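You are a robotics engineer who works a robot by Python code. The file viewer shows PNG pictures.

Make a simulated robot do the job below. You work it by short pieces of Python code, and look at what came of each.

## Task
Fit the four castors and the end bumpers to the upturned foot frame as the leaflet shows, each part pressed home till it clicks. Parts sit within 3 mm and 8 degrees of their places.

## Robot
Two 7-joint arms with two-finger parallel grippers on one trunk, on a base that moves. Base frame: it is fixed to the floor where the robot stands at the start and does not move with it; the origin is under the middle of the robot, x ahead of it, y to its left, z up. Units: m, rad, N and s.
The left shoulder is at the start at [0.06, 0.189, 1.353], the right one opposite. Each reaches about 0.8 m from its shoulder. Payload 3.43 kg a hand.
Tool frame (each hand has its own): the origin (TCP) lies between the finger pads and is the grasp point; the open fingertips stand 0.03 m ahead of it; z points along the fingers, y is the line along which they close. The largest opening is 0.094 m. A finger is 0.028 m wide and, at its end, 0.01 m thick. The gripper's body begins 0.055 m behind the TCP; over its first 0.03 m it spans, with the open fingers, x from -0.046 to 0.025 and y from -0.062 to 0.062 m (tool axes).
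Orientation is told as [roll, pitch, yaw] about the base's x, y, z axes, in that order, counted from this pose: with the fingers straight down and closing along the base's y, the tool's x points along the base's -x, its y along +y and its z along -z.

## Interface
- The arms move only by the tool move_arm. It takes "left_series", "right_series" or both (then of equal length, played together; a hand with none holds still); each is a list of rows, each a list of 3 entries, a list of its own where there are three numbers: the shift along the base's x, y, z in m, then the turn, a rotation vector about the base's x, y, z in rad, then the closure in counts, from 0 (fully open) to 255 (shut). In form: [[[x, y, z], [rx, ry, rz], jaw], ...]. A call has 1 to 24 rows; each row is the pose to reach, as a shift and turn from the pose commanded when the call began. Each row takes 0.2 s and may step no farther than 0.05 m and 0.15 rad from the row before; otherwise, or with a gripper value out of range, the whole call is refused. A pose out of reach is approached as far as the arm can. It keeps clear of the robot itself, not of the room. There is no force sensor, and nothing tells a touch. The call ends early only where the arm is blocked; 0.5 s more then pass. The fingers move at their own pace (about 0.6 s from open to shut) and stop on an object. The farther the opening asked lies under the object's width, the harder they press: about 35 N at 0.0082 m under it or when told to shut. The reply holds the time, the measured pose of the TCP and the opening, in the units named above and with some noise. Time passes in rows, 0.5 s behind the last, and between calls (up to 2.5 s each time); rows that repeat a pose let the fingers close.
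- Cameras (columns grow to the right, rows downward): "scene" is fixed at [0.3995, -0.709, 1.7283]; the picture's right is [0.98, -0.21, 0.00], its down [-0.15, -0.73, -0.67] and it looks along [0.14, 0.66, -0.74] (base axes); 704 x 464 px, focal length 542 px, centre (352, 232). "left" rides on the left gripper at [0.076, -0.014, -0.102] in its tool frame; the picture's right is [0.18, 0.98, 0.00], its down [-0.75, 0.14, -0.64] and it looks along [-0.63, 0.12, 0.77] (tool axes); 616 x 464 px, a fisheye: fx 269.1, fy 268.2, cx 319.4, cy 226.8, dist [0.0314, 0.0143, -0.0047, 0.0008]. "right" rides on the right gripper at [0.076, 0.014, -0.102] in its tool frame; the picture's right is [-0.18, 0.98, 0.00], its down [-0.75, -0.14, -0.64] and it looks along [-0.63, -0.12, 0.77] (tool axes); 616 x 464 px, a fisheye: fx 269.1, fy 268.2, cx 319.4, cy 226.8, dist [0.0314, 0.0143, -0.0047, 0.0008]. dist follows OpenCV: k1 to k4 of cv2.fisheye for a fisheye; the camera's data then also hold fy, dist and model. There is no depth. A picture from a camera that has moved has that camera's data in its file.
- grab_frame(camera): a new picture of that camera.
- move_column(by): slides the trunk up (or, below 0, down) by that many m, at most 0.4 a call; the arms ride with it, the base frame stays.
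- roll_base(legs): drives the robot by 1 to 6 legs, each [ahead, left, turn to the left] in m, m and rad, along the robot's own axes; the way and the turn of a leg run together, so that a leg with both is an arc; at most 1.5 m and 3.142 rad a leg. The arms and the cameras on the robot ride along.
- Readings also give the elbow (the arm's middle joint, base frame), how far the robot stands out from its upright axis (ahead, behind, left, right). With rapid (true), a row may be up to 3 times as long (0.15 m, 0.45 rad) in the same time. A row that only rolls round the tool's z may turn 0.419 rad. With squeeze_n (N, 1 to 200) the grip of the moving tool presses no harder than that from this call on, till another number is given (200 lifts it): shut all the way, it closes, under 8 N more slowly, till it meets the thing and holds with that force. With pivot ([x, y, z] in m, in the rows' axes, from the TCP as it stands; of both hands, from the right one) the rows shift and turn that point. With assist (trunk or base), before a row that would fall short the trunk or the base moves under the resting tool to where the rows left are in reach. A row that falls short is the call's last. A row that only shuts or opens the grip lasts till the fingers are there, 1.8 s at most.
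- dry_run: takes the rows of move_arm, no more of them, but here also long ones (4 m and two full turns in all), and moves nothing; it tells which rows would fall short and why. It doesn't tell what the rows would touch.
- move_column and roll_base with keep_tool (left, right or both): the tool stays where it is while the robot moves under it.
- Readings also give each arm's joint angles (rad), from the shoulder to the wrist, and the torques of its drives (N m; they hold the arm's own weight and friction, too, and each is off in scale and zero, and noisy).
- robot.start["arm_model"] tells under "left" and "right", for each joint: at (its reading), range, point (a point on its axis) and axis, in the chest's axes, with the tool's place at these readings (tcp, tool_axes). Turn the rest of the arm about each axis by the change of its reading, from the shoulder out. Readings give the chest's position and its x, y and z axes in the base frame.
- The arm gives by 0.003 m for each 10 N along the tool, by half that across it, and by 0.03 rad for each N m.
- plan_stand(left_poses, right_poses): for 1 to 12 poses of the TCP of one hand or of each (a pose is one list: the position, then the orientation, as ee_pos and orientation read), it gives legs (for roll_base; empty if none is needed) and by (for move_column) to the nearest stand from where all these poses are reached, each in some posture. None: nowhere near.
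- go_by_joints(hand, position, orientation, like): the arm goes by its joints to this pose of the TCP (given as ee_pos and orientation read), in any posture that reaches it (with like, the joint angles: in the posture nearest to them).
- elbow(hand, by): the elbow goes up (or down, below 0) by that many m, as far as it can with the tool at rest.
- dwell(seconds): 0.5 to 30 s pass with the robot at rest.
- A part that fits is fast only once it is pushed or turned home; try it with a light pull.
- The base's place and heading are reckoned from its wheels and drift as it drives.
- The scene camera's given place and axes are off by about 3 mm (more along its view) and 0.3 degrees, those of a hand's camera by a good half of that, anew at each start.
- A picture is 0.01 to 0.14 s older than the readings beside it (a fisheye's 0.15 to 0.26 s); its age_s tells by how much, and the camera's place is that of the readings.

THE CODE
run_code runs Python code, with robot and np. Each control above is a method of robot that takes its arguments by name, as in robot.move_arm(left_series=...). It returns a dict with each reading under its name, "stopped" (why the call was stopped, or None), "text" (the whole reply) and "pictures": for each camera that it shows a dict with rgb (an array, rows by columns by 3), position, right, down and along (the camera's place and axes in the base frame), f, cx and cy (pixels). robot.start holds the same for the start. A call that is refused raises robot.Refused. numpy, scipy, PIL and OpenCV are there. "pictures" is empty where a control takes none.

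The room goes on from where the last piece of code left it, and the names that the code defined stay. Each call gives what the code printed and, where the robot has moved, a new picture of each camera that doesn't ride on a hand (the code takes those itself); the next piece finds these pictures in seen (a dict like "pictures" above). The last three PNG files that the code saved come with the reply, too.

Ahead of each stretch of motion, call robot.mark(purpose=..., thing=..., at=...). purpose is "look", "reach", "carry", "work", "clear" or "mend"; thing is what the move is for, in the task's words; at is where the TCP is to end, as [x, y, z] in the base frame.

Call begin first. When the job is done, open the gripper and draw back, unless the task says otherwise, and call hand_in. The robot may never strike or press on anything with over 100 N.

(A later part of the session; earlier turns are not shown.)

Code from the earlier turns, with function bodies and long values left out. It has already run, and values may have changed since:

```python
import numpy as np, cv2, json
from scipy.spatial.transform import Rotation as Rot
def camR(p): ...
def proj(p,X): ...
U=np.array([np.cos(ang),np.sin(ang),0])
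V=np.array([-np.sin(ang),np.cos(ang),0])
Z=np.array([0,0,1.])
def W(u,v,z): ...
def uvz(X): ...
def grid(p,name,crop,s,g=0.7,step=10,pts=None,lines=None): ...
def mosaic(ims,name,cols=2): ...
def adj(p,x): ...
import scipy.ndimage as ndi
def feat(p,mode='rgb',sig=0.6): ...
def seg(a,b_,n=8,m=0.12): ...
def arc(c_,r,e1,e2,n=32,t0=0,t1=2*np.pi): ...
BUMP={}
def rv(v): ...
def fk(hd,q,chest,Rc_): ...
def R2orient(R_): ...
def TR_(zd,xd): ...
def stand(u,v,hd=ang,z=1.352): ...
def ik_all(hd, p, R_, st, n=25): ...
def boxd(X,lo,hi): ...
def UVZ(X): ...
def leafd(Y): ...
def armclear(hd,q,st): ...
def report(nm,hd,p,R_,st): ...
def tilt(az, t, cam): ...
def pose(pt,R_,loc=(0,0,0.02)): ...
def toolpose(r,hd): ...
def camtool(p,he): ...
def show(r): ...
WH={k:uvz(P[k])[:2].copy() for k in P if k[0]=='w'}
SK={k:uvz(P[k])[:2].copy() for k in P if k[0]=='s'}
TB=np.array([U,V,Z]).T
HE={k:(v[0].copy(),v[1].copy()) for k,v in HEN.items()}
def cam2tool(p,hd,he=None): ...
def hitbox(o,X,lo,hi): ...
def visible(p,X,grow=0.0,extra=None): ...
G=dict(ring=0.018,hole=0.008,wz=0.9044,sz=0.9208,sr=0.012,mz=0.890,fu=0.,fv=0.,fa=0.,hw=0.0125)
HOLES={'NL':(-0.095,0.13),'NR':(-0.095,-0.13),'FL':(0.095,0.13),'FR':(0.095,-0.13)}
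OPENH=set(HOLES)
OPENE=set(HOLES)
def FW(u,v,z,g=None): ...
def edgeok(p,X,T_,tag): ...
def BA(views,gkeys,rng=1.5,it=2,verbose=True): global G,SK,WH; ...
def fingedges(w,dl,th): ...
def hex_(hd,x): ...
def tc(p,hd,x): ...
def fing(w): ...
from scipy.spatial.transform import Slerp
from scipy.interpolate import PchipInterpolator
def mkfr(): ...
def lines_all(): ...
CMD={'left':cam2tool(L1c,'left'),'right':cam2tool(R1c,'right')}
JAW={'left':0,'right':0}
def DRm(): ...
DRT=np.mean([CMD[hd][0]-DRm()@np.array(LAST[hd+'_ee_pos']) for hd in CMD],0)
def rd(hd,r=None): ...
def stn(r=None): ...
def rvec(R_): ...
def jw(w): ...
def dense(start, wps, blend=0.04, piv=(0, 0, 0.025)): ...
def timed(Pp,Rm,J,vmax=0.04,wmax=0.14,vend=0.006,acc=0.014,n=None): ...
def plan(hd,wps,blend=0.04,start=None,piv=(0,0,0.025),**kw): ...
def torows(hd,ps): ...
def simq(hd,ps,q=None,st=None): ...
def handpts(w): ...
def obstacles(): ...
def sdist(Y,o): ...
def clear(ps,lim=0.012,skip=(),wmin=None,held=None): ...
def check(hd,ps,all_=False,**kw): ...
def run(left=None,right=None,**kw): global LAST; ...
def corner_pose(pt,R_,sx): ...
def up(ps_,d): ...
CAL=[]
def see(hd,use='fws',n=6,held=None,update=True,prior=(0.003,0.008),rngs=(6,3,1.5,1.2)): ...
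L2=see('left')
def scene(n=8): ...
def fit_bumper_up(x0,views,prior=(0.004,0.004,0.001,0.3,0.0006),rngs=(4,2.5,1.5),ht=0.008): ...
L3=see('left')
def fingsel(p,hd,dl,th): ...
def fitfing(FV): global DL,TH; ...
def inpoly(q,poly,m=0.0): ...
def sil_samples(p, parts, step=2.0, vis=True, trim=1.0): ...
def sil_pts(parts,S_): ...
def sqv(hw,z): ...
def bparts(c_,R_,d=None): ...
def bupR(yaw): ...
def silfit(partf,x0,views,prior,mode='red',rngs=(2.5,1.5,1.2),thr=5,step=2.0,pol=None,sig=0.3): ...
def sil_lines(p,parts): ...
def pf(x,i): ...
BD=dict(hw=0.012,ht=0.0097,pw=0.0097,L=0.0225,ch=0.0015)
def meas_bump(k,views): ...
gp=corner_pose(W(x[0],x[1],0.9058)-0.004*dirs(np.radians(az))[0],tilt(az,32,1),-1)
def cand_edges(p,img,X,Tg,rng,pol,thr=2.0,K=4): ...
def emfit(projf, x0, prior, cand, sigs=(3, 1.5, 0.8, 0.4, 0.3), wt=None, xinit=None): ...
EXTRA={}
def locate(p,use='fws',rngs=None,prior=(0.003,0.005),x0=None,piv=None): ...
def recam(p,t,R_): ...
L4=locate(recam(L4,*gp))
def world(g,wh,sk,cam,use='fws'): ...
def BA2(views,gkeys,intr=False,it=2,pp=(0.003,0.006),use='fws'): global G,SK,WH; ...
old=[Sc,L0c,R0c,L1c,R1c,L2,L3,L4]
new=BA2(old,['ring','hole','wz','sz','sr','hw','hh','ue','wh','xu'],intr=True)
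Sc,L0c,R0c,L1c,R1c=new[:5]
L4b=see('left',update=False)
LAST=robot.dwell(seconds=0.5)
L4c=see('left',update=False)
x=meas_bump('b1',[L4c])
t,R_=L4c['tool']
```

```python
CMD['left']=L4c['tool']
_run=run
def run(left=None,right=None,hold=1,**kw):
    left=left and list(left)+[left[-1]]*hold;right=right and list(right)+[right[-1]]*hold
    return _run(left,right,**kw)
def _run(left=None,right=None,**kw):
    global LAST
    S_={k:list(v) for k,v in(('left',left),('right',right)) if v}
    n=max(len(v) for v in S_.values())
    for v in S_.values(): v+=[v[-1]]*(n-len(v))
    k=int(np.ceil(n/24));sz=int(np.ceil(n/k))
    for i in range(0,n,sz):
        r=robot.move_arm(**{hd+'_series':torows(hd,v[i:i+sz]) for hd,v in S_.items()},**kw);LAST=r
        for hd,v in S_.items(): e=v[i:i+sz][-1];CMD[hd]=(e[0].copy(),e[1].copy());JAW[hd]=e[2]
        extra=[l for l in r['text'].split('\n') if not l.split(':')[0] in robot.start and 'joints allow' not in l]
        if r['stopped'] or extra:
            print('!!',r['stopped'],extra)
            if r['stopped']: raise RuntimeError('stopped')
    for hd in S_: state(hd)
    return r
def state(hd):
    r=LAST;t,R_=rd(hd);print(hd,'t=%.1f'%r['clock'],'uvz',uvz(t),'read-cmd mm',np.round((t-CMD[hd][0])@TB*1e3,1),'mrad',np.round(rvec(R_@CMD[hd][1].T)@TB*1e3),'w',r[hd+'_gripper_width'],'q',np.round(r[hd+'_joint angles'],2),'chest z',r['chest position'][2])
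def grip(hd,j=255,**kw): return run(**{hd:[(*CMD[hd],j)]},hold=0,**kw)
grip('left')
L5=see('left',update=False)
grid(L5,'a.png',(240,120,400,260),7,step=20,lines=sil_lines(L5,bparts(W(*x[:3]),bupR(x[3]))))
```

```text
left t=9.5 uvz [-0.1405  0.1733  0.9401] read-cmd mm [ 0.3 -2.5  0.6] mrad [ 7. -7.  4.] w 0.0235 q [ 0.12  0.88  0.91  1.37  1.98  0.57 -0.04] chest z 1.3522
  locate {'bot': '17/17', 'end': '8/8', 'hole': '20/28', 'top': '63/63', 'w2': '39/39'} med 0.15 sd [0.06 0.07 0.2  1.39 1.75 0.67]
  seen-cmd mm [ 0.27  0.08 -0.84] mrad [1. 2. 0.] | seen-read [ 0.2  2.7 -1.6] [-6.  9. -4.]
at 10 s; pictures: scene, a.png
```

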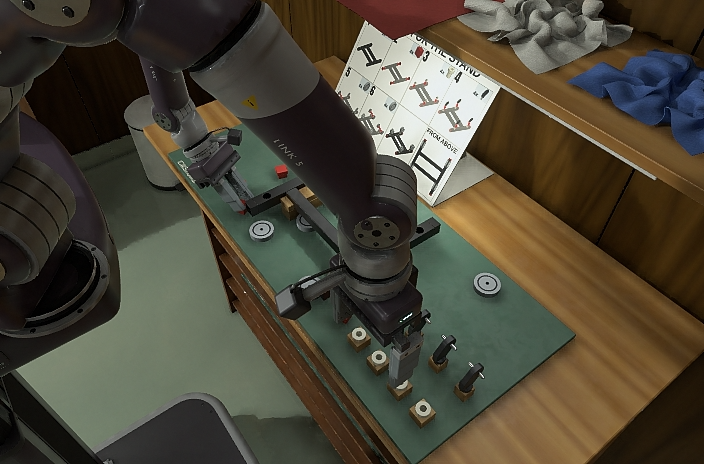

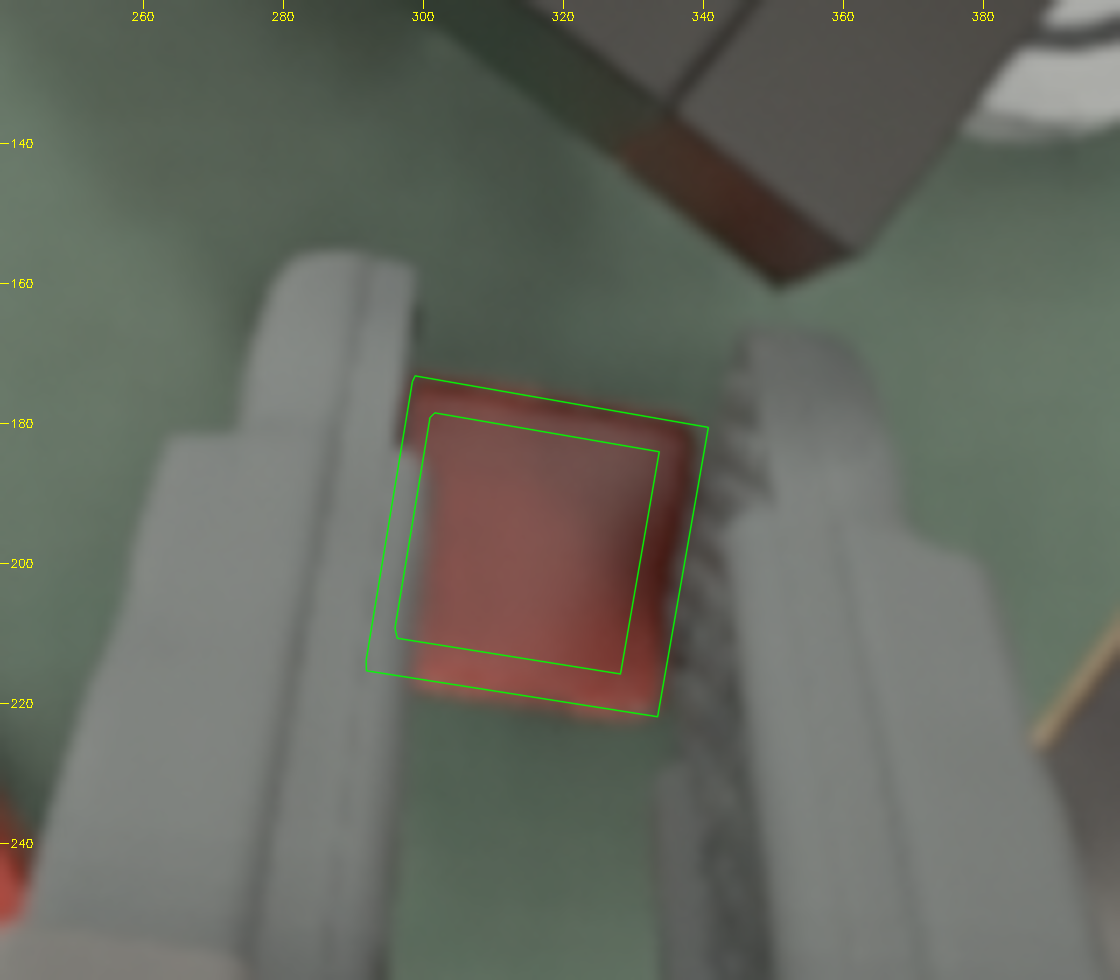

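```python
HELD={}
t,R_=L5['tool'];c_=R_.T@(W(*x[:3])-t);Rb=R_.T@bupR(x[3]);print(c_)
def snap_inhand(c_,Rb):
    ax=Rb[:,2].copy();ax[1]=0;ax/=np.linalg.norm(ax);c_=c_.copy();c_[1]=0
    return c_,TR_(ax,np.cross([0,1,0],ax))
def fit_held_bumper(p,hd,c_,Rb,prior=(0.001,0.0004,0.001,0.01,0.02,0.01)):
    q=camtool(p,HE[hd]);q.pop('hd',None);w=p['w']/2
    global visible
    v0=visible
    def vis(pp,X,g=0):
        ok=np.ones(len(X),bool);o=pp['position']
        for s in(1,-1):
            ys=sorted([s*(w+0.0005),s*(w+0.012)]);ok&=~hitbox(o,X,[-0.015,ys[0],0.0],[0.015,ys[1],0.031])
            ys=sorted([s*(w-0.002),s*(w+0.02)]);ok&=~hitbox(o,X,[-0.015,ys[0],-0.06],[0.015,ys[1],0.009])
        return ok
    visible=vis
    try: y=silfit(lambda y,i:bparts(c_+y[:3],rv(y[3:])@Rb),np.zeros(6),[q],prior,rngs=(3,2,1.5))
    finally: visible=v0
    print('  inhand d',np.round(y*1e3,2));return c_+y[:3],rv(y[3:])@Rb,q
BD['hw']=0.01215
c_,Rb=snap_inhand(c_,Rb);c_,Rb,_=fit_held_bumper(L5,'left',c_,Rb);HELD['left']=(c_,Rb);print(c_,Rb[:,2])
del BUMP['b1']
def place(hd,c_,R_):
    # tool pose that puts the held part's frame at (c_,R_)
    Rt=R_@HELD[hd][1].T;return np.asarray(c_)-Rt@HELD[hd][0],Rt
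def bump_goal(k,gap,hd):
    su=np.sign(HOLES[k][0]);ax=-su*rv(Z*G['fa'])@U;c_=FW(su*(0.14+BD['ht']+gap),HOLES[k][1],0.933)
    best=max([TR_(ax,rv(ax*a_)@Z) for a_ in np.arange(4)*np.pi/2],key=lambda R_:-(R_@HELD[hd][1].T)[2,2])
    return place(hd,c_,best)
def pickq(hd,p,R_,br,ref=None,st=None,ph=None):
    o=[t for t in ik_all(hd,p,R_,st or stn()) if t[1][5]*br>0]
    if not o: return None
    if ph is not None: return min(o,key=lambda t:abs(t[2]-ph))[1]
    return max(o,key=lambda t:min(t[0],0.6)-(0.15*np.linalg.norm(t[1]-ref) if ref is not None else 0))[1]
pre=up(bump_goal('NL',0.024,'left'),Z*0.0)
report('pre','left',*pre,stn());print(pre[1].T@TB)
def jpath(hd,qs,ts,n=200):
    f=PchipInterpolator(ts,np.array(qs));st=stn();return [fk(hd,f(t),*st)[:2] for t in np.linspace(ts[0],ts[-1],n)]
def combine(hd,Rlist,ptwps,piv,j=None,blend=0.05,sfrac=None):
    # orientations from Rlist (dense); the pivot point follows way points (fraction, point)
    n=len(Rlist);s=np.linspace(0,1,n);R0_=CMD[hd][1];p0=CMD[hd][0]+R0_@piv
    fr_=[0]+[w[0] for w in ptwps];f=PchipInterpolator(fr_,np.array([p0]+[w[1] for w in ptwps]));Rm=np.array(Rlist)
    J=np.interp(s,*j) if j is not None else np.full(n,JAW[hd])
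    return f(s)-Rm@piv,Rm,J
def fixends(Rl,R0_,R1_):
    a_=rvec(R0_@Rl[0].T);b_=rvec(R1_@Rl[-1].T);n=len(Rl);return [rv(a_+(b_-a_)*i/(n-1))@R_ for i,R_ in enumerate(Rl)]
q0=np.array(LAST['left_joint angles']);q1=pickq('left',*pre,-1,q0);print(q1)
qa=q0+0.3*(q1-q0);qa[4:]=[0.6,0.35,0.1];qb=q0+0.45*(q1-q0);qb[4:]=[0.0,0.0,0.15];qc=q0+0.6*(q1-q0);qc[4:]=[0.05,-0.45,0.2]
Rl=fixends([k[1] for k in jpath('left',[q0,q0,qa,qb,qc,q1],[0,0.08,0.38,0.52,0.66,1])],CMD['left'][1],pre[1])
pv=HELD['left'][0];p0=CMD['left'][0]+CMD['left'][1]@pv;p1=pre[0]+pre[1]@pv
hb=np.concatenate(bparts(*HELD['left']))
ps=timed(*combine('left',Rl,[(0.15,p0+Z*0.035+V*0.006),(0.5,W(-0.175,0.165,0.975)),(0.8,W(-0.185,0.135,0.955)),(1,p1)],pv),vend=0.003)
check('left',ps,True,wmin=0.0235,held=hb)
```

```text
[-0.0067  0.0004  0.0249]
  sil n 55 / 56 med 0.20 sd [ 0.21  0.08  0.32  8.67 18.64  6.31]
  inhand d [ 1.43 -0.87 -2.4   3.38 -8.16 -1.07]
[-0.0052 -0.0009  0.0225] [-0.5412 -0.0023  0.8409]
pre left 
     ph 195..220 best 207 mg 0.60 q=[-0.69  1.1   1.05  1.47  0.58 -1.39  0.3 ] chest 0.041
[[-0.5412  0.0011 -0.8409]
 [-0.0023  1.      0.0027]
 [ 0.8409  0.0034 -0.5412]]
[-0.6925  1.1019  1.0546  1.4651  0.5761 -1.3906  0.301 ]
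    [ 0.13  0.85  0.88  1.41  1.93  0.57 -0.  ] 0.0 0.0
    [0.15 0.83 0.8  1.48 1.76 0.55 0.08] 0.0 0.0
    [0.15 0.88 0.68 1.51 1.52 0.54 0.19] 0.0 0.0
    [0.15 0.94 0.58 1.52 1.3  0.55 0.31] 0.0 0.0
    [0.13 0.98 0.49 1.52 1.09 0.58 0.4 ] 0.0 0.0
    [0.12 1.02 0.43 1.5  0.91 0.62 0.48] 0.0 0.0
    [0.09 1.05 0.38 1.48 0.75 0.66 0.53] 0.0 0.0
    [0.07 1.07 0.34 1.46 0.63 0.71 0.55] 0.0 0.0
    [0.04 1.1  0.31 1.44 0.52 0.75 0.55] 0.0 0.0
    [0.01 1.11 0.28 1.43 0.42 0.78 0.54] 0.0 0.0
    [-0.03  1.13  0.25  1.43  0.34  0.8   0.51] 0.0 0.0
    [-0.06  1.14  0.23  1.44  0.27  0.81  0.47] 0.0 0.0
    [-0.1   1.13  0.21  1.47  0.21  0.8   0.42] 0.0 0.0
    [-0.13  1.11  0.21  1.5   0.15  0.76  0.37] 0.0 0.0
    [-0.16  1.08  0.23  1.53  0.1   0.71  0.31] 0.0 0.0
    [-0.19  1.04  0.26  1.58  0.05  0.63  0.24] 0.0 0.0
    [-0.21  0.99  0.3   1.63  0.01  0.53  0.17] 0.0 0.0
    [-0.23  0.92  0.35  1.71 -0.01  0.35  0.13] 0.0 0.0
    [-0.25  0.85  0.43  1.8  -0.02  0.12  0.15] 0.0 0.0
    [-0.27  0.77  0.58  1.82  0.03 -0.1   0.12] 0.0 0.0
    [-0.3   0.75  0.66  1.86  0.03 -0.35  0.15] 0.0 0.0
    [-0.33  0.76  0.75  1.87  0.06 -0.59  0.16] 0.0 0.0
    [-0.37  0.79  0.84  1.85  0.11 -0.82  0.18] 0.0 0.0
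    [-0.43  0.85  0.91  1.8   0.18 -1.03  0.21] 0.0 0.0
    [-0.51  0.94  0.96  1.72  0.3  -1.2   0.25] 0.0 0.0
    [-0.6   1.04  0.98  1.63  0.43 -1.33  0.29] 0.0 0.0
    [-0.67  1.11  0.98  1.56  0.53 -1.38  0.31] 0.0 0.0
    [-0.7   1.15  0.97  1.53  0.58 -1.41  0.32] 0.0 0.0
left rows 28 q_end [-0.7   1.15  0.97  1.53  0.58 -1.41  0.32] maxerr 0.0000 0.000 {'chest': 0.041} {'fing-t1': (4.3, 0), 'held-t1': (11.2, 27)}
  dry: every row is in reach
at 10 s; pictures: scene
```

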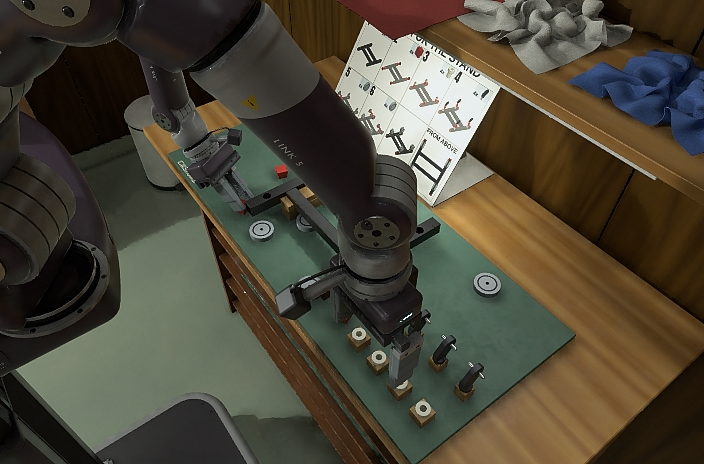

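```python
t,R_=L5['tool'];c_,Rb=snap_inhand(R_.T@(W(*x[:3])-t),R_.T@bupR(x[3]))
def fit_held_bumper(p,hd,c_,Rb,prior=(0.001,0.001,0.0002,0.005,0.005,0.01)):
    q=camtool(p,HE[hd]);q.pop('hd',None);w=p['w']/2
    global visible
    v0=visible
    def vis(pp,X,g=0):
        ok=np.ones(len(X),bool);o=pp['position']
        for s in(1,-1):
            ys=sorted([s*(w+0.0015),s*(w+0.012)]);ok&=~hitbox(o,X,[-0.015,ys[0],0.0],[0.015,ys[1],0.031])
            ys=sorted([s*(w-0.002),s*(w+0.02)]);ok&=~hitbox(o,X,[-0.015,ys[0],-0.06],[0.015,ys[1],0.009])
        return ok
    visible=vis
    try: y=silfit(lambda y,i:bparts(c_+Rb@y[:3],Rb@rv(y[3:6]),dict(BD,hw=BD['hw']+y[6],pw=BD['pw']+y[6])),np.zeros(7),[q],list(prior)+[0.0004],rngs=(3,2,1.5))
    finally: visible=v0
    print('  inhand d',np.round(y*1e3,2));return c_+Rb@y[:3],Rb@rv(y[3:6]),q
c_,Rb,_=fit_held_bumper(L5,'left',c_,Rb);HELD['left']=(c_,Rb);print(c_,Rb[:,2])
pre=bump_goal('NL',0.024,'left')
pv=HELD['left'][0];p0=CMD['left'][0]+CMD['left'][1]@pv;p1=pre[0]+pre[1]@pv;hb=np.concatenate(bparts(*HELD['left']))
way=[(0.18,p0+Z*0.03+V*0.005),(0.5,W(-0.175,0.16,0.965)),(0.8,W(-0.182,0.135,0.948)),(1,p1)]
def slerpl(Rs,ts,n=200,sm=12):
    Q=Slerp(ts,Rot.from_matrix(Rs))(np.linspace(ts[0],ts[-1],n)).as_quat()
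    for i in range(1,n):
        if Q[i]@Q[i-1]<0: Q[i]*=-1
    B=Q.copy()
    for i in range(n): k=min(sm,i,n-1-i);B[i]=Q[i-k:i+k+1].mean(0)
    return list(Rot.from_quat(B).as_matrix())
ps=timed(*combine('left',slerpl([CMD['left'][1],CMD['left'][1],pre[1]],[0,0.08,1]),way,pv),vend=0.003)
check('left',ps,False,wmin=0.0235,held=hb)
def inplane(hd,pt,pv,pitch,roll,st=None):
    # tool z in the arm's vertical plane, pitched forward by pitch (deg); roll about it from camera-toward-robot
    st=st or stn();sh=st[0]+st[1]@np.array([0.0585,0.1888*(1 if hd=='left' else -1),0]);p_=np.array(pt)
    for _ in range(3):
        d=p_-sh;az=np.degrees(np.arctan2(d@V,d@U));R_=tilt(az,pitch,-1)@rv([0,0,np.radians(roll)]);p_=pt-R_@pv
    return R_
f=PchipInterpolator([0]+[w[0] for w in way],np.array([p0]+[w[1] for w in way]))
Ra=inplane('left',f(0.38),pv,-14,-50);Rb_=inplane('left',f(0.46),pv,0,-40);Rc2=inplane('left',f(0.56),pv,16,-28)
print([np.round(np.degrees(np.linalg.norm(rvec(a_@b_.T)))) for a_,b_ in((CMD['left'][1],Ra),(Ra,Rb_),(Rb_,Rc2),(Rc2,pre[1]))])
ps=timed(*combine('left',slerpl([CMD['left'][1],CMD['left'][1],Ra,Rb_,Rc2,pre[1]],[0,0.07,0.38,0.46,0.56,1],sm=6),way,pv),vend=0.003)
check('left',ps,True,wmin=0.0235,held=hb)
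```

```text
sil n 56 / 57 med 0.18 sd [0.03 0.06 0.2  4.99 4.98 3.96 0.04]
  inhand d [-0.16 -0.75 -0.    0.23 -0.3  -4.06  0.31]
[-0.0068 -0.0008  0.0248] [-0.5346 -0.0002  0.8451]
left rows 20 q_end [-0.69  0.54  1.66  1.06  2.86  0.96 -3.  ] maxerr 0.1587 1.012 {'chest': 0.037} {'fing-t1': (4.4, 0), 'held-t1': (11.2, 19)}
  dry: left hand would fall short: row 8, 9, 10, 11, 12, 13, 14, 15, 16, 17, 18, 19, 20 (row 8: joint 3, 5 at its end (1 is at the shoulder); short by 0.007 m and 0.07 rad; another posture of the arm reaches the last pose; with assist the robot looks for a place from which the rows are in reach)
[np.float64(86.0), np.float64(18.0), np.float64(21.0), np.float64(45.0)]
    [0.13 0.86 0.87 1.41 1.91 0.56 0.  ] 0.0 0.0
    [0.12 0.86 0.81 1.44 1.77 0.52 0.05] 0.0 0.0
    [0.11 0.89 0.72 1.47 1.6  0.48 0.11] 0.0 0.0
    [0.09 0.92 0.63 1.51 1.42 0.44 0.19] 0.0 0.0
    [0.06 0.95 0.53 1.54 1.23 0.42 0.28] 0.0 0.0
    [0.03 0.98 0.45 1.57 1.04 0.41 0.38] 0.0 0.0
    [-0.    1.01  0.38  1.59  0.84  0.4   0.49] 0.0 0.0
    [-0.04  1.02  0.33  1.61  0.65  0.4   0.58] 0.0 0.0
    [-0.07  1.03  0.3   1.62  0.48  0.41  0.67] 0.0 0.0
    [-0.12  1.03  0.29  1.62  0.32  0.42  0.74] 0.0 0.0
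    [-0.16  1.02  0.29  1.62  0.17  0.44  0.81] 0.0 0.0
    [-0.2   1.    0.31  1.64  0.04  0.41  0.84] 0.0 0.0
    [-0.22  0.94  0.36  1.71 -0.02  0.26  0.82] 0.0 0.0
    [-0.23  0.87  0.43  1.79 -0.05  0.08  0.78] 0.0 0.0
    [-0.24  0.56  0.96  1.53 -0.29  0.02  0.94] 0.0 0.001
    [-0.25  0.26  1.45  1.23 -0.4   0.02  0.98] 0.0 0.0
    [-0.27 -0.09  1.66  1.04 -0.57  0.03  1.08] 0.14 0.229
    [-0.35 -0.31  1.66  1.12 -1.31  0.1   1.83] 0.2163 0.263
    [-0.48 -0.22  1.66  1.42 -2.51  0.5   3.  ] 0.1358 0.241
    [-0.55  0.31  1.66  1.17 -2.64  0.72  3.  ] 0.0413 0.297
    [-0.62  0.45  1.66  1.1  -2.58  0.9   3.  ] 0.044 0.286
    [-0.67  0.58  1.66  0.98 -2.55  0.96  3.  ] 0.0422 0.256
    [-0.7   0.66  1.66  0.88 -2.53  0.96  3.  ] 0.0497 0.232
    [-0.71  0.7   1.66  0.83 -2.52  0.96  3.  ] 0.0548 0.222
left rows 24 q_end [-0.71  0.7   1.66  0.83 -2.52  0.96  3.  ] maxerr 0.2163 0.297 {} {'fing-t1': (4.5, 0), 'held-t1': (11.2, 23)}
  dry: every row is in reach
at 10 s; pictures: scene
```

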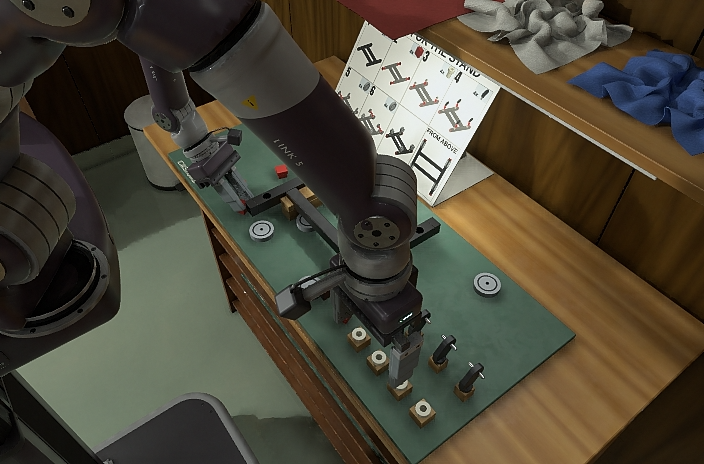

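```python
BD['hw']=0.0124
def bestroll(R_,Rref):
    a_=np.linspace(-np.pi,np.pi,361);k=np.argmin([np.linalg.norm(rvec(R_@rv([0,0,x_])@Rref.T)) for x_ in a_]);return R_@rv([0,0,a_[k]])
Rs_,Re_=CMD['left'][1],pre[1];dr=rvec(Re_@Rs_.T);print(np.degrees(np.linalg.norm(dr)))
Ra,Rb_,Rc2=[bestroll(inplane('left',f(s_),pv,pt,0),rv(dr*k)@Rs_) for s_,pt,k in((0.36,-14,0.2),(0.46,2,0.35),(0.58,22,0.55))]
seq=[Rs_,Ra,Rb_,Rc2,Re_];print([np.round(np.degrees(np.linalg.norm(rvec(a_@b_.T)))) for a_,b_ in zip(seq,seq[1:])])
ps=timed(*combine('left',slerpl([Rs_]+seq,[0,0.07,0.36,0.46,0.58,1],sm=6),way,pv),vend=0.003)
check('left',ps,True,wmin=0.0235,held=hb)
```

```text
137.85647547371383
[np.float64(47.0), np.float64(22.0), np.float64(31.0), np.float64(68.0)]
    [0.13 0.86 0.87 1.41 1.91 0.55 0.01] 0.0 0.0
    [0.09 0.85 0.76 1.48 1.77 0.45 0.15] 0.0 0.0
    [0.03 0.91 0.58 1.58 1.53 0.35 0.37] 0.0 0.0
    [-0.03  1.02  0.31  1.71  1.17  0.28  0.72] 0.0 0.0
    [-0.09  1.13  0.09  1.8   0.66  0.27  1.21] 0.0 0.0
    [-0.15  1.15  0.04  1.78  0.24  0.35  1.62] 0.0 0.0
    [-0.21  1.13  0.07  1.77  0.02  0.38  1.8 ] 0.0 0.0
    [-0.23  1.05  0.15  1.85 -0.02  0.21  1.77] 0.0 0.0
    [-0.24  0.97  0.25  1.9  -0.15  0.03  1.8 ] 0.0001 0.001
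    [-0.25  0.55  0.99  1.5  -0.41  0.03  1.98] 0.0 0.0
    [-0.27  0.27  1.44  1.22 -0.55  0.04  2.02] 0.0 0.0
    [-0.28  0.04  1.66  1.04 -0.72  0.04  2.1 ] 0.0741 0.122
    [-0.29 -0.31  1.66  1.13 -0.97  0.03  2.25] 0.2039 0.303
    [-0.34 -0.31  1.66  1.1  -1.51  0.07  2.72] 0.2261 0.281
    [-0.48 -0.31  1.66  1.26 -2.08  0.33  3.  ] 0.1943 0.372
    [-0.58 -0.19  1.66  1.2  -2.26  0.5   3.  ] 0.2035 0.5
    [-0.63  0.02  1.66  1.12 -2.31  0.62  3.  ] 0.1679 0.469
    [-0.66  0.22  1.66  1.06 -2.36  0.74  3.  ] 0.1265 0.444
    [-0.69  0.37  1.66  1.02 -2.39  0.86  3.  ] 0.0995 0.403
    [-0.71  0.5   1.66  0.97 -2.42  0.96  3.  ] 0.0761 0.352
    [-0.71  0.61  1.66  0.9  -2.47  0.96  3.  ] 0.0626 0.278
    [-0.71  0.67  1.66  0.85 -2.5   0.96  3.  ] 0.0573 0.236
    [-0.71  0.7   1.66  0.82 -2.51  0.96  3.  ] 0.0559 0.22
left rows 23 q_end [-0.71  0.7   1.66  0.82 -2.51  0.96  3.  ] maxerr 0.2261 0.500 {} {'fing-t1': (4.5, 0), 'held-t1': (11.2, 22)}
  dry: every row is in reach
at 10 s; pictures: scene
```

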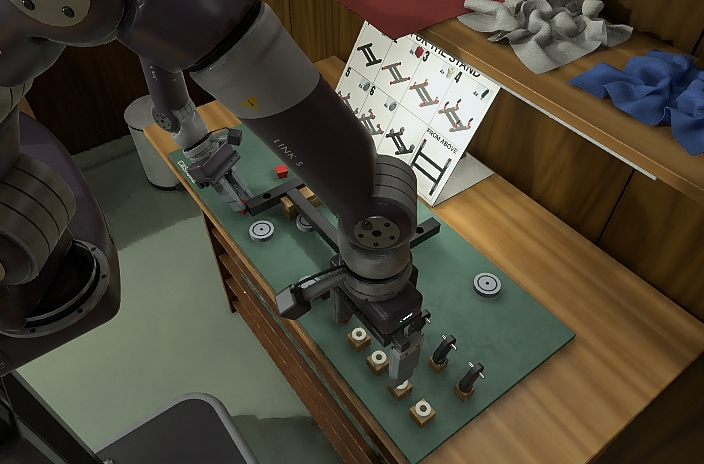

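```python
pre=bump_goal('NL',0.022,'left');p1=pre[0]+pre[1]@pv+Z*0.028
way=[(0.18,p0+Z*0.028+V*0.005),(0.5,W(-0.17,0.158,0.968)),(1,p1)]
f=PchipInterpolator([0]+[w[0] for w in way],np.array([p0]+[w[1] for w in way]))
Rs_,Re_=CMD['left'][1],pre[1];dr=rvec(Re_@Rs_.T)
Ra,Rb_,Rc2=[bestroll(inplane('left',f(s_),pv,pt,0),rv(dr*k)@Rs_) for s_,pt,k in((0.36,-14,0.2),(0.46,2,0.35),(0.58,22,0.55))]
ps=timed(*combine('left',slerpl([Rs_,Rs_,Ra,Rb_,Rc2,Re_],[0,0.07,0.36,0.46,0.58,1],sm=6),way,pv),vend=0.003)
print(len(ps),clear(ps,wmin=0.0235,held=hb));d=robot.dry_run(left_series=torows('left',ps))['text'];print(d)
if d.startswith('every') and len(ps)<=23:
    robot.mark(purpose='carry',thing='end bumper',at=bump_goal('NL',0.0,'left')[0].tolist())
    run(left=ps)
    hbox=[(hb.min(0)-0.001,hb.max(0)+0.001)]
    L6=see('left',held=hbox)
    t,R_=L6['tool']
    grid(L6,'a.png',(60,20,560,300),3,step=20,lines=lines_all()+sil_lines(L6,bparts(t+R_@HELD['left'][0],R_@HELD['left'][1])))
```

```text
23 {'fing-t1': (4.6, 0)}
left hand would fall short: row 13, 14, 15, 16, 17, 18, 19, 20, 21, 22, 23 (row 13: joint 3 at its end (1 is at the shoulder); short by 0.004 m and 0.157 rad; another posture of the arm reaches the last pose; with assist the robot looks for a place from which the rows are in reach)
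at 10 s; pictures: scene
```

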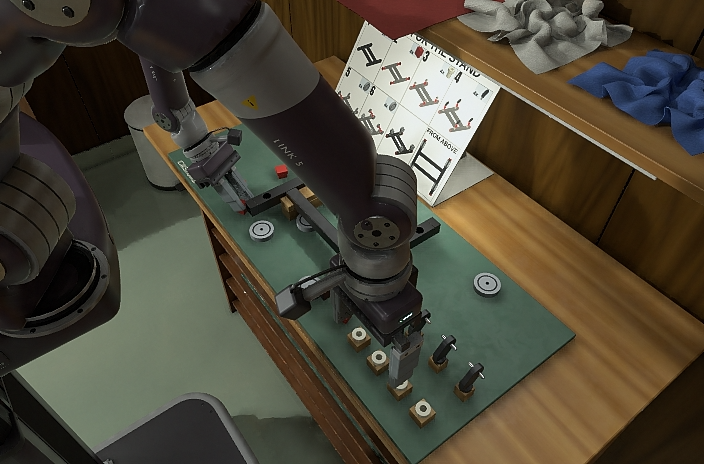

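```python
def jcheck(hd,q0,q1,pv=(0,0,0.025),w=None,held=None,n=21,pr=True,skip=(),st=None):
    st=st or stn();P_=[fk(hd,q0+(q1-q0)*s,*st)[:2] for s in np.linspace(0,1,n)];cl={}
    for s in np.linspace(0,1,n):
        for k,v in armclear(hd,q0+(q1-q0)*s,st).items(): cl[k]=min(cl.get(k,1),round(float(v),3))
    pts_=np.array([uvz(p+R_@np.array(pv)) for p,R_ in P_])
    if pr: print(np.round(pts_[::2],3).tolist())
    print('  len %.3f rot %.0f'%(np.linalg.norm(np.diff(pts_,axis=0),axis=1).sum(),np.degrees(sum(np.linalg.norm(rvec(a_[1]@b_[1].T)) for a_,b_ in zip(P_,P_[1:])))),{k:v for k,v in cl.items() if v<0.07},clear([(p,R_,JAW[hd]) for p,R_ in P_],0.03,wmin=w,held=held,skip=skip))
lift=plan('left',[up(CMD['left'],Z*0.055+V*0.008-U*0.005)],vend=0.02)
ql=simq('left',lift)[-1][0];print(len(lift),ql)
pre1=up(pre,Z*0.03)
for ph in(195,202,210):
    q1=pickq('left',*pre1,-1,ph=ph);print(q1);jcheck('left',ql,q1,pv,0.0235,hb)
```

```text
2 [0.1543 0.7035 0.874  1.5529 1.8819 0.5617 0.0277]
[-0.6988  0.6513  1.6163  1.1357  0.6161 -1.2164  0.1736]
[[-0.142, 0.178, 0.97], [-0.188, 0.177, 0.94], [-0.224, 0.19, 0.919], [-0.245, 0.21, 0.906], [-0.252, 0.23, 0.899], [-0.245, 0.245, 0.899], [-0.228, 0.249, 0.904], [-0.206, 0.239, 0.914], [-0.186, 0.214, 0.927], [-0.173, 0.177, 0.943], [-0.172, 0.131, 0.963]]
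  len 0.342 rot 154 {'chest': 0.039} {'held-t1': (10.9, 19), 'fing-t1': (22.3, 19), 'held-mat': (3.1, 13), 'fing-mat': (8.7, 14)}
[-0.6988  0.8308  1.3229  1.3806  0.593  -1.3242  0.2515]
[[-0.142, 0.178, 0.97], [-0.192, 0.179, 0.939], [-0.232, 0.195, 0.918], [-0.255, 0.218, 0.906], [-0.262, 0.241, 0.901], [-0.253, 0.258, 0.903], [-0.234, 0.262, 0.909], [-0.209, 0.251, 0.918], [-0.187, 0.223, 0.931], [-0.173, 0.182, 0.946], [-0.172, 0.131, 0.963]]
  len 0.375 rot 157 {'chest': 0.039} {'held-t1': (12.2, 19), 'fing-t1': (22.5, 19), 'held-mat': (8.7, 13), 'fing-mat': (12.8, 14)}
[-0.6988  1.0421  0.9838  1.6392  0.5789 -1.4333  0.3252]
[[-0.142, 0.178, 0.97], [-0.196, 0.181, 0.938], [-0.239, 0.2, 0.917], [-0.264, 0.227, 0.906], [-0.271, 0.253, 0.903], [-0.26, 0.271, 0.906], [-0.238, 0.275, 0.914], [-0.211, 0.261, 0.923], [-0.187, 0.231, 0.935], [-0.172, 0.185, 0.948], [-0.172, 0.131, 0.963]]
  len 0.405 rot 160 {'chest': 0.039} {'held-t1': (13.2, 19), 'fing-t1': (22.6, 19), 'held-mat': (14.3, 13), 'fing-mat': (16.6, 14)}
at 10 s; pictures: none, as the robot has not moved
```

```python
def cross_dense(hd,Re_,way,pv,pa,pb,dl,s0=0.07,j=None,fa=None):
    Rs_=CMD[hd][1];p0=CMD[hd][0]+Rs_@pv;f=PchipInterpolator([0]+[w[0] for w in way],np.array([p0]+[w[1] for w in way]))
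    dr=rvec(Re_@Rs_.T);Ref=[rv(dr*k)@Rs_ for k in np.linspace(0,1,41)];sa,sb=0.4,0.6
    for _ in range(2):
        K=[]
        for s_,pt in((sa,pa),(sb,pb)):
            R_=inplane(hd,f(s_),pv,pt,0);cands=[bestroll2(R_,r_) for r_ in Ref];K.append(min(zip(cands,Ref),key=lambda c:np.linalg.norm(rvec(c[0]@c[1].T)))[0])
        d=[np.linalg.norm(rvec(a_@b_.T)) for a_,b_ in zip([Rs_]+K,K+[Re_])];sa=s0+(1-s0)*d[0]/sum(d);sb=s0+(1-s0)*(d[0]+d[1])/sum(d)
    ro=[rvec(inplane(hd,f(s_),pv,pt,0).T@k)[2] for s_,pt,k in((sa,pa,K[0]),(sb,pb,K[1]))];ro[1]=ro[0]+(ro[1]-ro[0]+np.pi)%(2*np.pi)-np.pi
    Rs=[Rs_,Rs_];ts=[0,s0]
    for k in np.linspace(0,1,7):
        s_=sa+k*(sb-sa);R_=inplane(hd,f(s_),pv,pa+k*(pb-pa),0);Rs.append(R_@rv([dl,0,0])@rv([0,0,ro[0]+k*(ro[1]-ro[0])]));ts.append(s_)
    return combine(hd,slerpl(Rs+[Re_],ts+[1],sm=5),way,pv,j)
def bestroll2(R_,Rref):
    M=R_.T@Rref;return R_@rv([0,0,np.arctan2(M[1,0]-M[0,1],M[0,0]+M[1,1])])
def dry(hd,ps):
    st_=max(1,int(np.ceil(len(ps)/24)));sub=ps[::-1][::st_][::-1]
    return robot.dry_run(**{hd+'_series':torows(hd,sub)})['text']
def cross_scan(hd,Re_,way,pv,pa,pb,dls=np.arange(-0.03,0.031,0.005),**kw):
    ok=[]
    for dl in dls:
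        ps=timed(*cross_dense(hd,Re_,way,pv,pa,pb,dl,**kw),vend=0.003,wmax=0.145);ok.append(dry(hd,ps).startswith('every'))
    print(pa,pb,len(ps),''.join('+' if o else '.' for o in ok));return ok
for pa,pb in((-14,22),(-10,35),(-20,35),(0,30)): cross_scan('left',pre[1],way,pv,pa,pb)
```

```text
-14 22 23 .....++++++..
-10 35 23 ....+++++++..
-20 35 24 .....+++++...
0 30 21 ++++++++++...
at 10 s; pictures: scene
```

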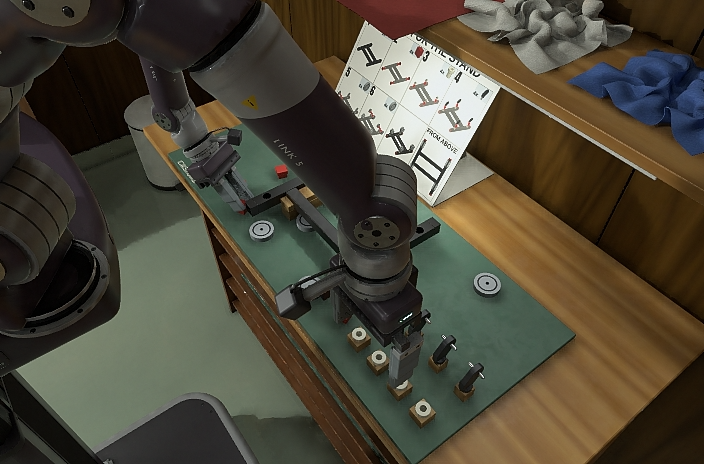

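```python
ps=timed(*cross_dense('left',pre[1],way,pv,-10,35,0.005),vend=0.003,wmax=0.145)
print(len(ps),clear(ps,wmin=0.0235,held=hb),dry('left',ps))
robot.mark(purpose='carry',thing='end bumper',at=bump_goal('NL',0.0,'left')[0].tolist())
run(left=ps)
hbox=[(hb.min(0)-0.001,hb.max(0)+0.001)]
L6=see('left',held=hbox)
t,R_=L6['tool']
grid(L6,'a.png',(60,20,560,300),3,step=20,lines=lines_all()+sil_lines(L6,bparts(t+R_@HELD['left'][0],R_@HELD['left'][1])))
```

```text
23 {'fing-t1': (4.5, 0)} every row is in reach
left t=14.5 uvz [-0.1973  0.1265  0.97  ] read-cmd mm [-1.  -4.2  1.4] mrad [  0.  -1. -11.] w 0.0235 q [-0.7   1.46  0.3   2.08  0.57 -1.58  0.42] chest z 1.3552
  locate {'bot': '15/43', 'end': '17/26', 'hole': '16/52', 'top': '192/260', 'w1': '41/41', 'w2': '52/52', 'w3': '25/26', 'w5': '3/29'} med 0.33 sd [0.13 0.12 0.06 0.36 0.36 0.83]
  seen-cmd mm [-0.56  0.37  2.51] mrad [-14. -11.   4.] | seen-read [0.4 4.1 0.9] [-14. -11.  16.]
at 14 s; pictures: scene, a.png
```

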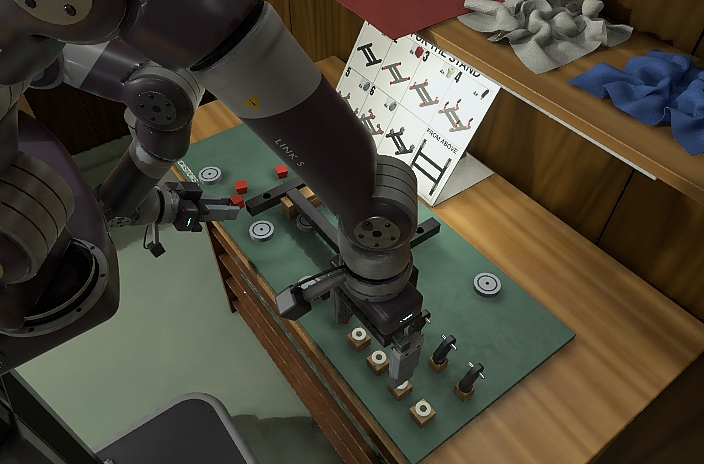

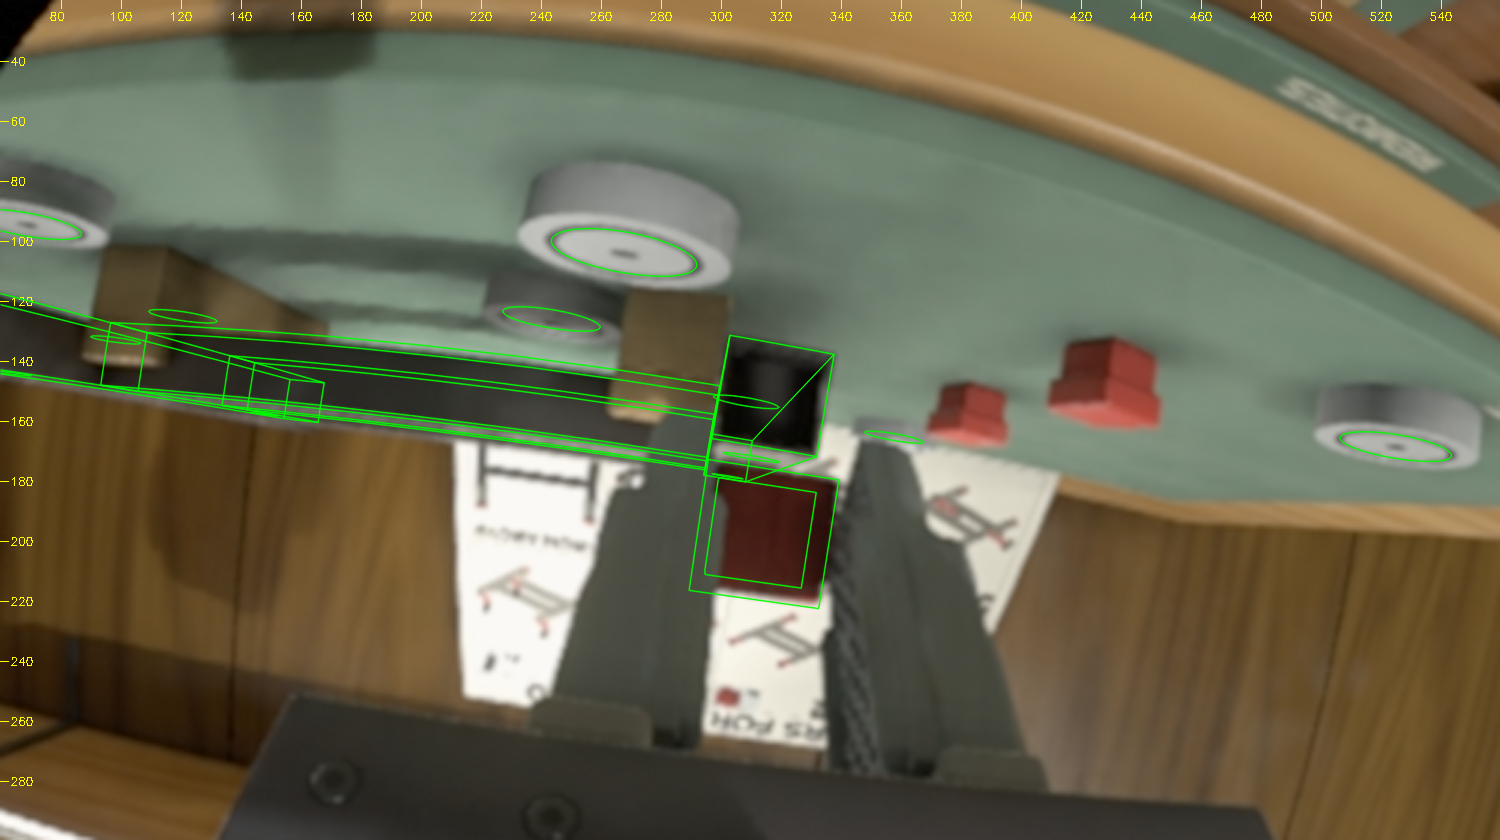

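```python
def feat(p,mode='rgb',sig=0.6,gam=2.2):
    a=(np.clip(np.asarray(p['rgb'],np.float32),0,255)/255)**gam
    a=ndi.gaussian_filter(a,(sig,sig,0))
    # local normalisation keeps thresholds meaningful in dark parts
    sc=255/np.maximum(ndi.gaussian_filter(a.mean(2),8),0.01)**(1-1/gam)/gam
    if mode=='gray': a=a.mean(2,keepdims=True)
    elif mode=='red': a=(a[...,0]-a[...,1])[...,None]
    elif mode=='green': a=(a[...,1]-0.5*(a[...,0]+a[...,2]))[...,None]
    return (a*ndi.gaussian_filter(sc,10)[...,None]).astype(np.float32)
mosaic([grid(L6,None,(280,120,360,235),8,g=0.45),grid(L6,None,(360,120,460,180),8,g=0.7)],'a.png')
old=[Sc,L0c,R0c,L1c,R1c,L2,L3,L4c,L6]
new=BA2(old,['ring','hole','wz','sz','sr','hw','hh','ue','wh','xu'],intr=True,it=3)
for a_,b_ in zip(old,new): print((b_['position']-a_['position'])@TB*1e3,rvec(camR(b_)@camR(a_).T)@TB*1e3)
print(WH,SK)
grid(new[-1],'b.png',(220,60,400,235),7,g=0.5,lines=lines_all())
```

```text
0 {'bot': '-0.01', 'end': '-0.04', 'hole': '-0.22', 's1': '0.10', 's2': '0.03', 's3': '0.08', 's4': '0.15', 'top': '0.03', 'w1': '-0.11', 'w2': '-0.06', 'w3': '0.02', 'w4': '-0.14', 'w5': '0.03', 'w6': '-0.12', 'w7': '-0.02', 'w8': '0.01'} med 0.11
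1 {'bot': '-0.12', 'end': '-0.11', 'hole': '-0.01', 's1': '0.06', 's2': '0.07', 's3': '0.15', 's4': '0.33', 'top': '0.12', 'w1': '0.06', 'w2': '0.11', 'w3': '-0.03', 'w4': '-0.05', 'w5': '0.02', 'w6': '-0.07'} med 0.14
2 {'bot': '0.16', 'end': '0.11', 'hole': '-0.18', 's3': '-0.15', 's4': '-0.15', 'top': '-0.05', 'w2': '-0.15', 'w3': '-0.09', 'w5': '-0.16', 'w7': '-0.28'} med 0.16
3 {'bot': '-0.13', 'end': '0.02', 'hole': '0.03', 's1': '0.02', 'top': '0.07', 'w1': '0.03', 'w2': '0.07', 'w3': '-0.03', 'w4': '-0.07', 'w6': '-0.13', 'w8': '-0.38'} med 0.13
4 {'bot': '0.07', 'end': '-0.07', 'hole': '-0.19', 's1': '-0.10', 's2': '-0.12', 's3': '-0.08', 's4': '-0.11', 'top': '-0.04', 'w2': '-0.19', 'w3': '-0.09', 'w4': '-0.40', 'w5': '-0.24', 'w6': '-0.24'} med 0.17
5 {'bot': '-0.12', 'end': '-0.17', 'hole': '0.17', 'top': '0.14', 'w2': '-0.04', 'w5': '0.17'} med 0.22
6 {'bot': '-0.07', 'end': '0.12', 'hole': '0.13', 'top': '0.08', 'w2': '0.08'} med 0.12
7 {'bot': '-0.19', 'end': '0.24', 'hole': '0.17', 'top': '0.10', 'w2': '0.14'} med 0.17
8 {'bot': '0.33', 'end': '-0.27', 'hole': '0.50', 'top': '-0.10', 'w1': '0.11', 'w2': '0.24', 'w3': '0.15', 'w5': '0.73'} med 0.37
{'ring': (17.18, np.float64(0.03)), 'hole': (8.88, np.float64(0.03)), 'wz': (904.43, np.float64(0.07)), 'sz': (921.02, np.float64(0.19)), 'sr': (11.76, np.float64(0.05)), 'hw': (12.0, np.float64(0.02)), 'hh': (24.48, np.float64(0.07)), 'ue': (139.77, np.float64(0.07)), 'wh': (3.44, np.float64(0.06)), 'xu': (44.73, np.float64(0.04))} focal [-0.0009  0.0055] [0.0013 0.0027]
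[-1.0933  0.6159  0.8688] [-1.0193 -0.4723 -0.6575]
[-1.0034  0.2283 -0.7478] [-0.553  -2.771  -0.6477]
[-0.7016 -0.1298  0.149 ] [ 0.6999 -0.3845  0.1799]
[-0.2129  0.3185 -0.7049] [-0.5175 -0.9225 -0.9078]
[-0.674  -0.0942  0.286 ] [ 0.2736 -0.2645  0.1011]
[-0.9646  0.4487 -2.5142] [-6.0543 -6.519   0.6428]
[0.4761 0.0162 0.0262] [ 0.5763  1.208  -0.0501]
[-0.1071 -0.375  -0.0657] [ 2.9198 -0.4587  0.2906]
[ 0.4182  0.0041 -0.7508] [ 0.3506 -2.2128 -0.1061]
{'w1': array([-0.1449,  0.3089]), 'w2': array([-0.1359,  0.0905]), 'w3': array([-0.1364, -0.0892]), 'w4': array([0.1345, 0.2215]), 'w8': array([ 0.1358, -0.2818]), 'w7': array([ 0.0245, -0.144 ]), 'w5': array([-0.0437,  0.0563]), 'w6': array([0.0999, 0.1331])} {'s1': array([-0.1301, -0.2345]), 's2': array([-0.1302, -0.2896]), 's3': array([-0.1302, -0.3446]), 's4': array([-0.1304, -0.3996])}
at 14 s; pictures: a.png, b.png
```

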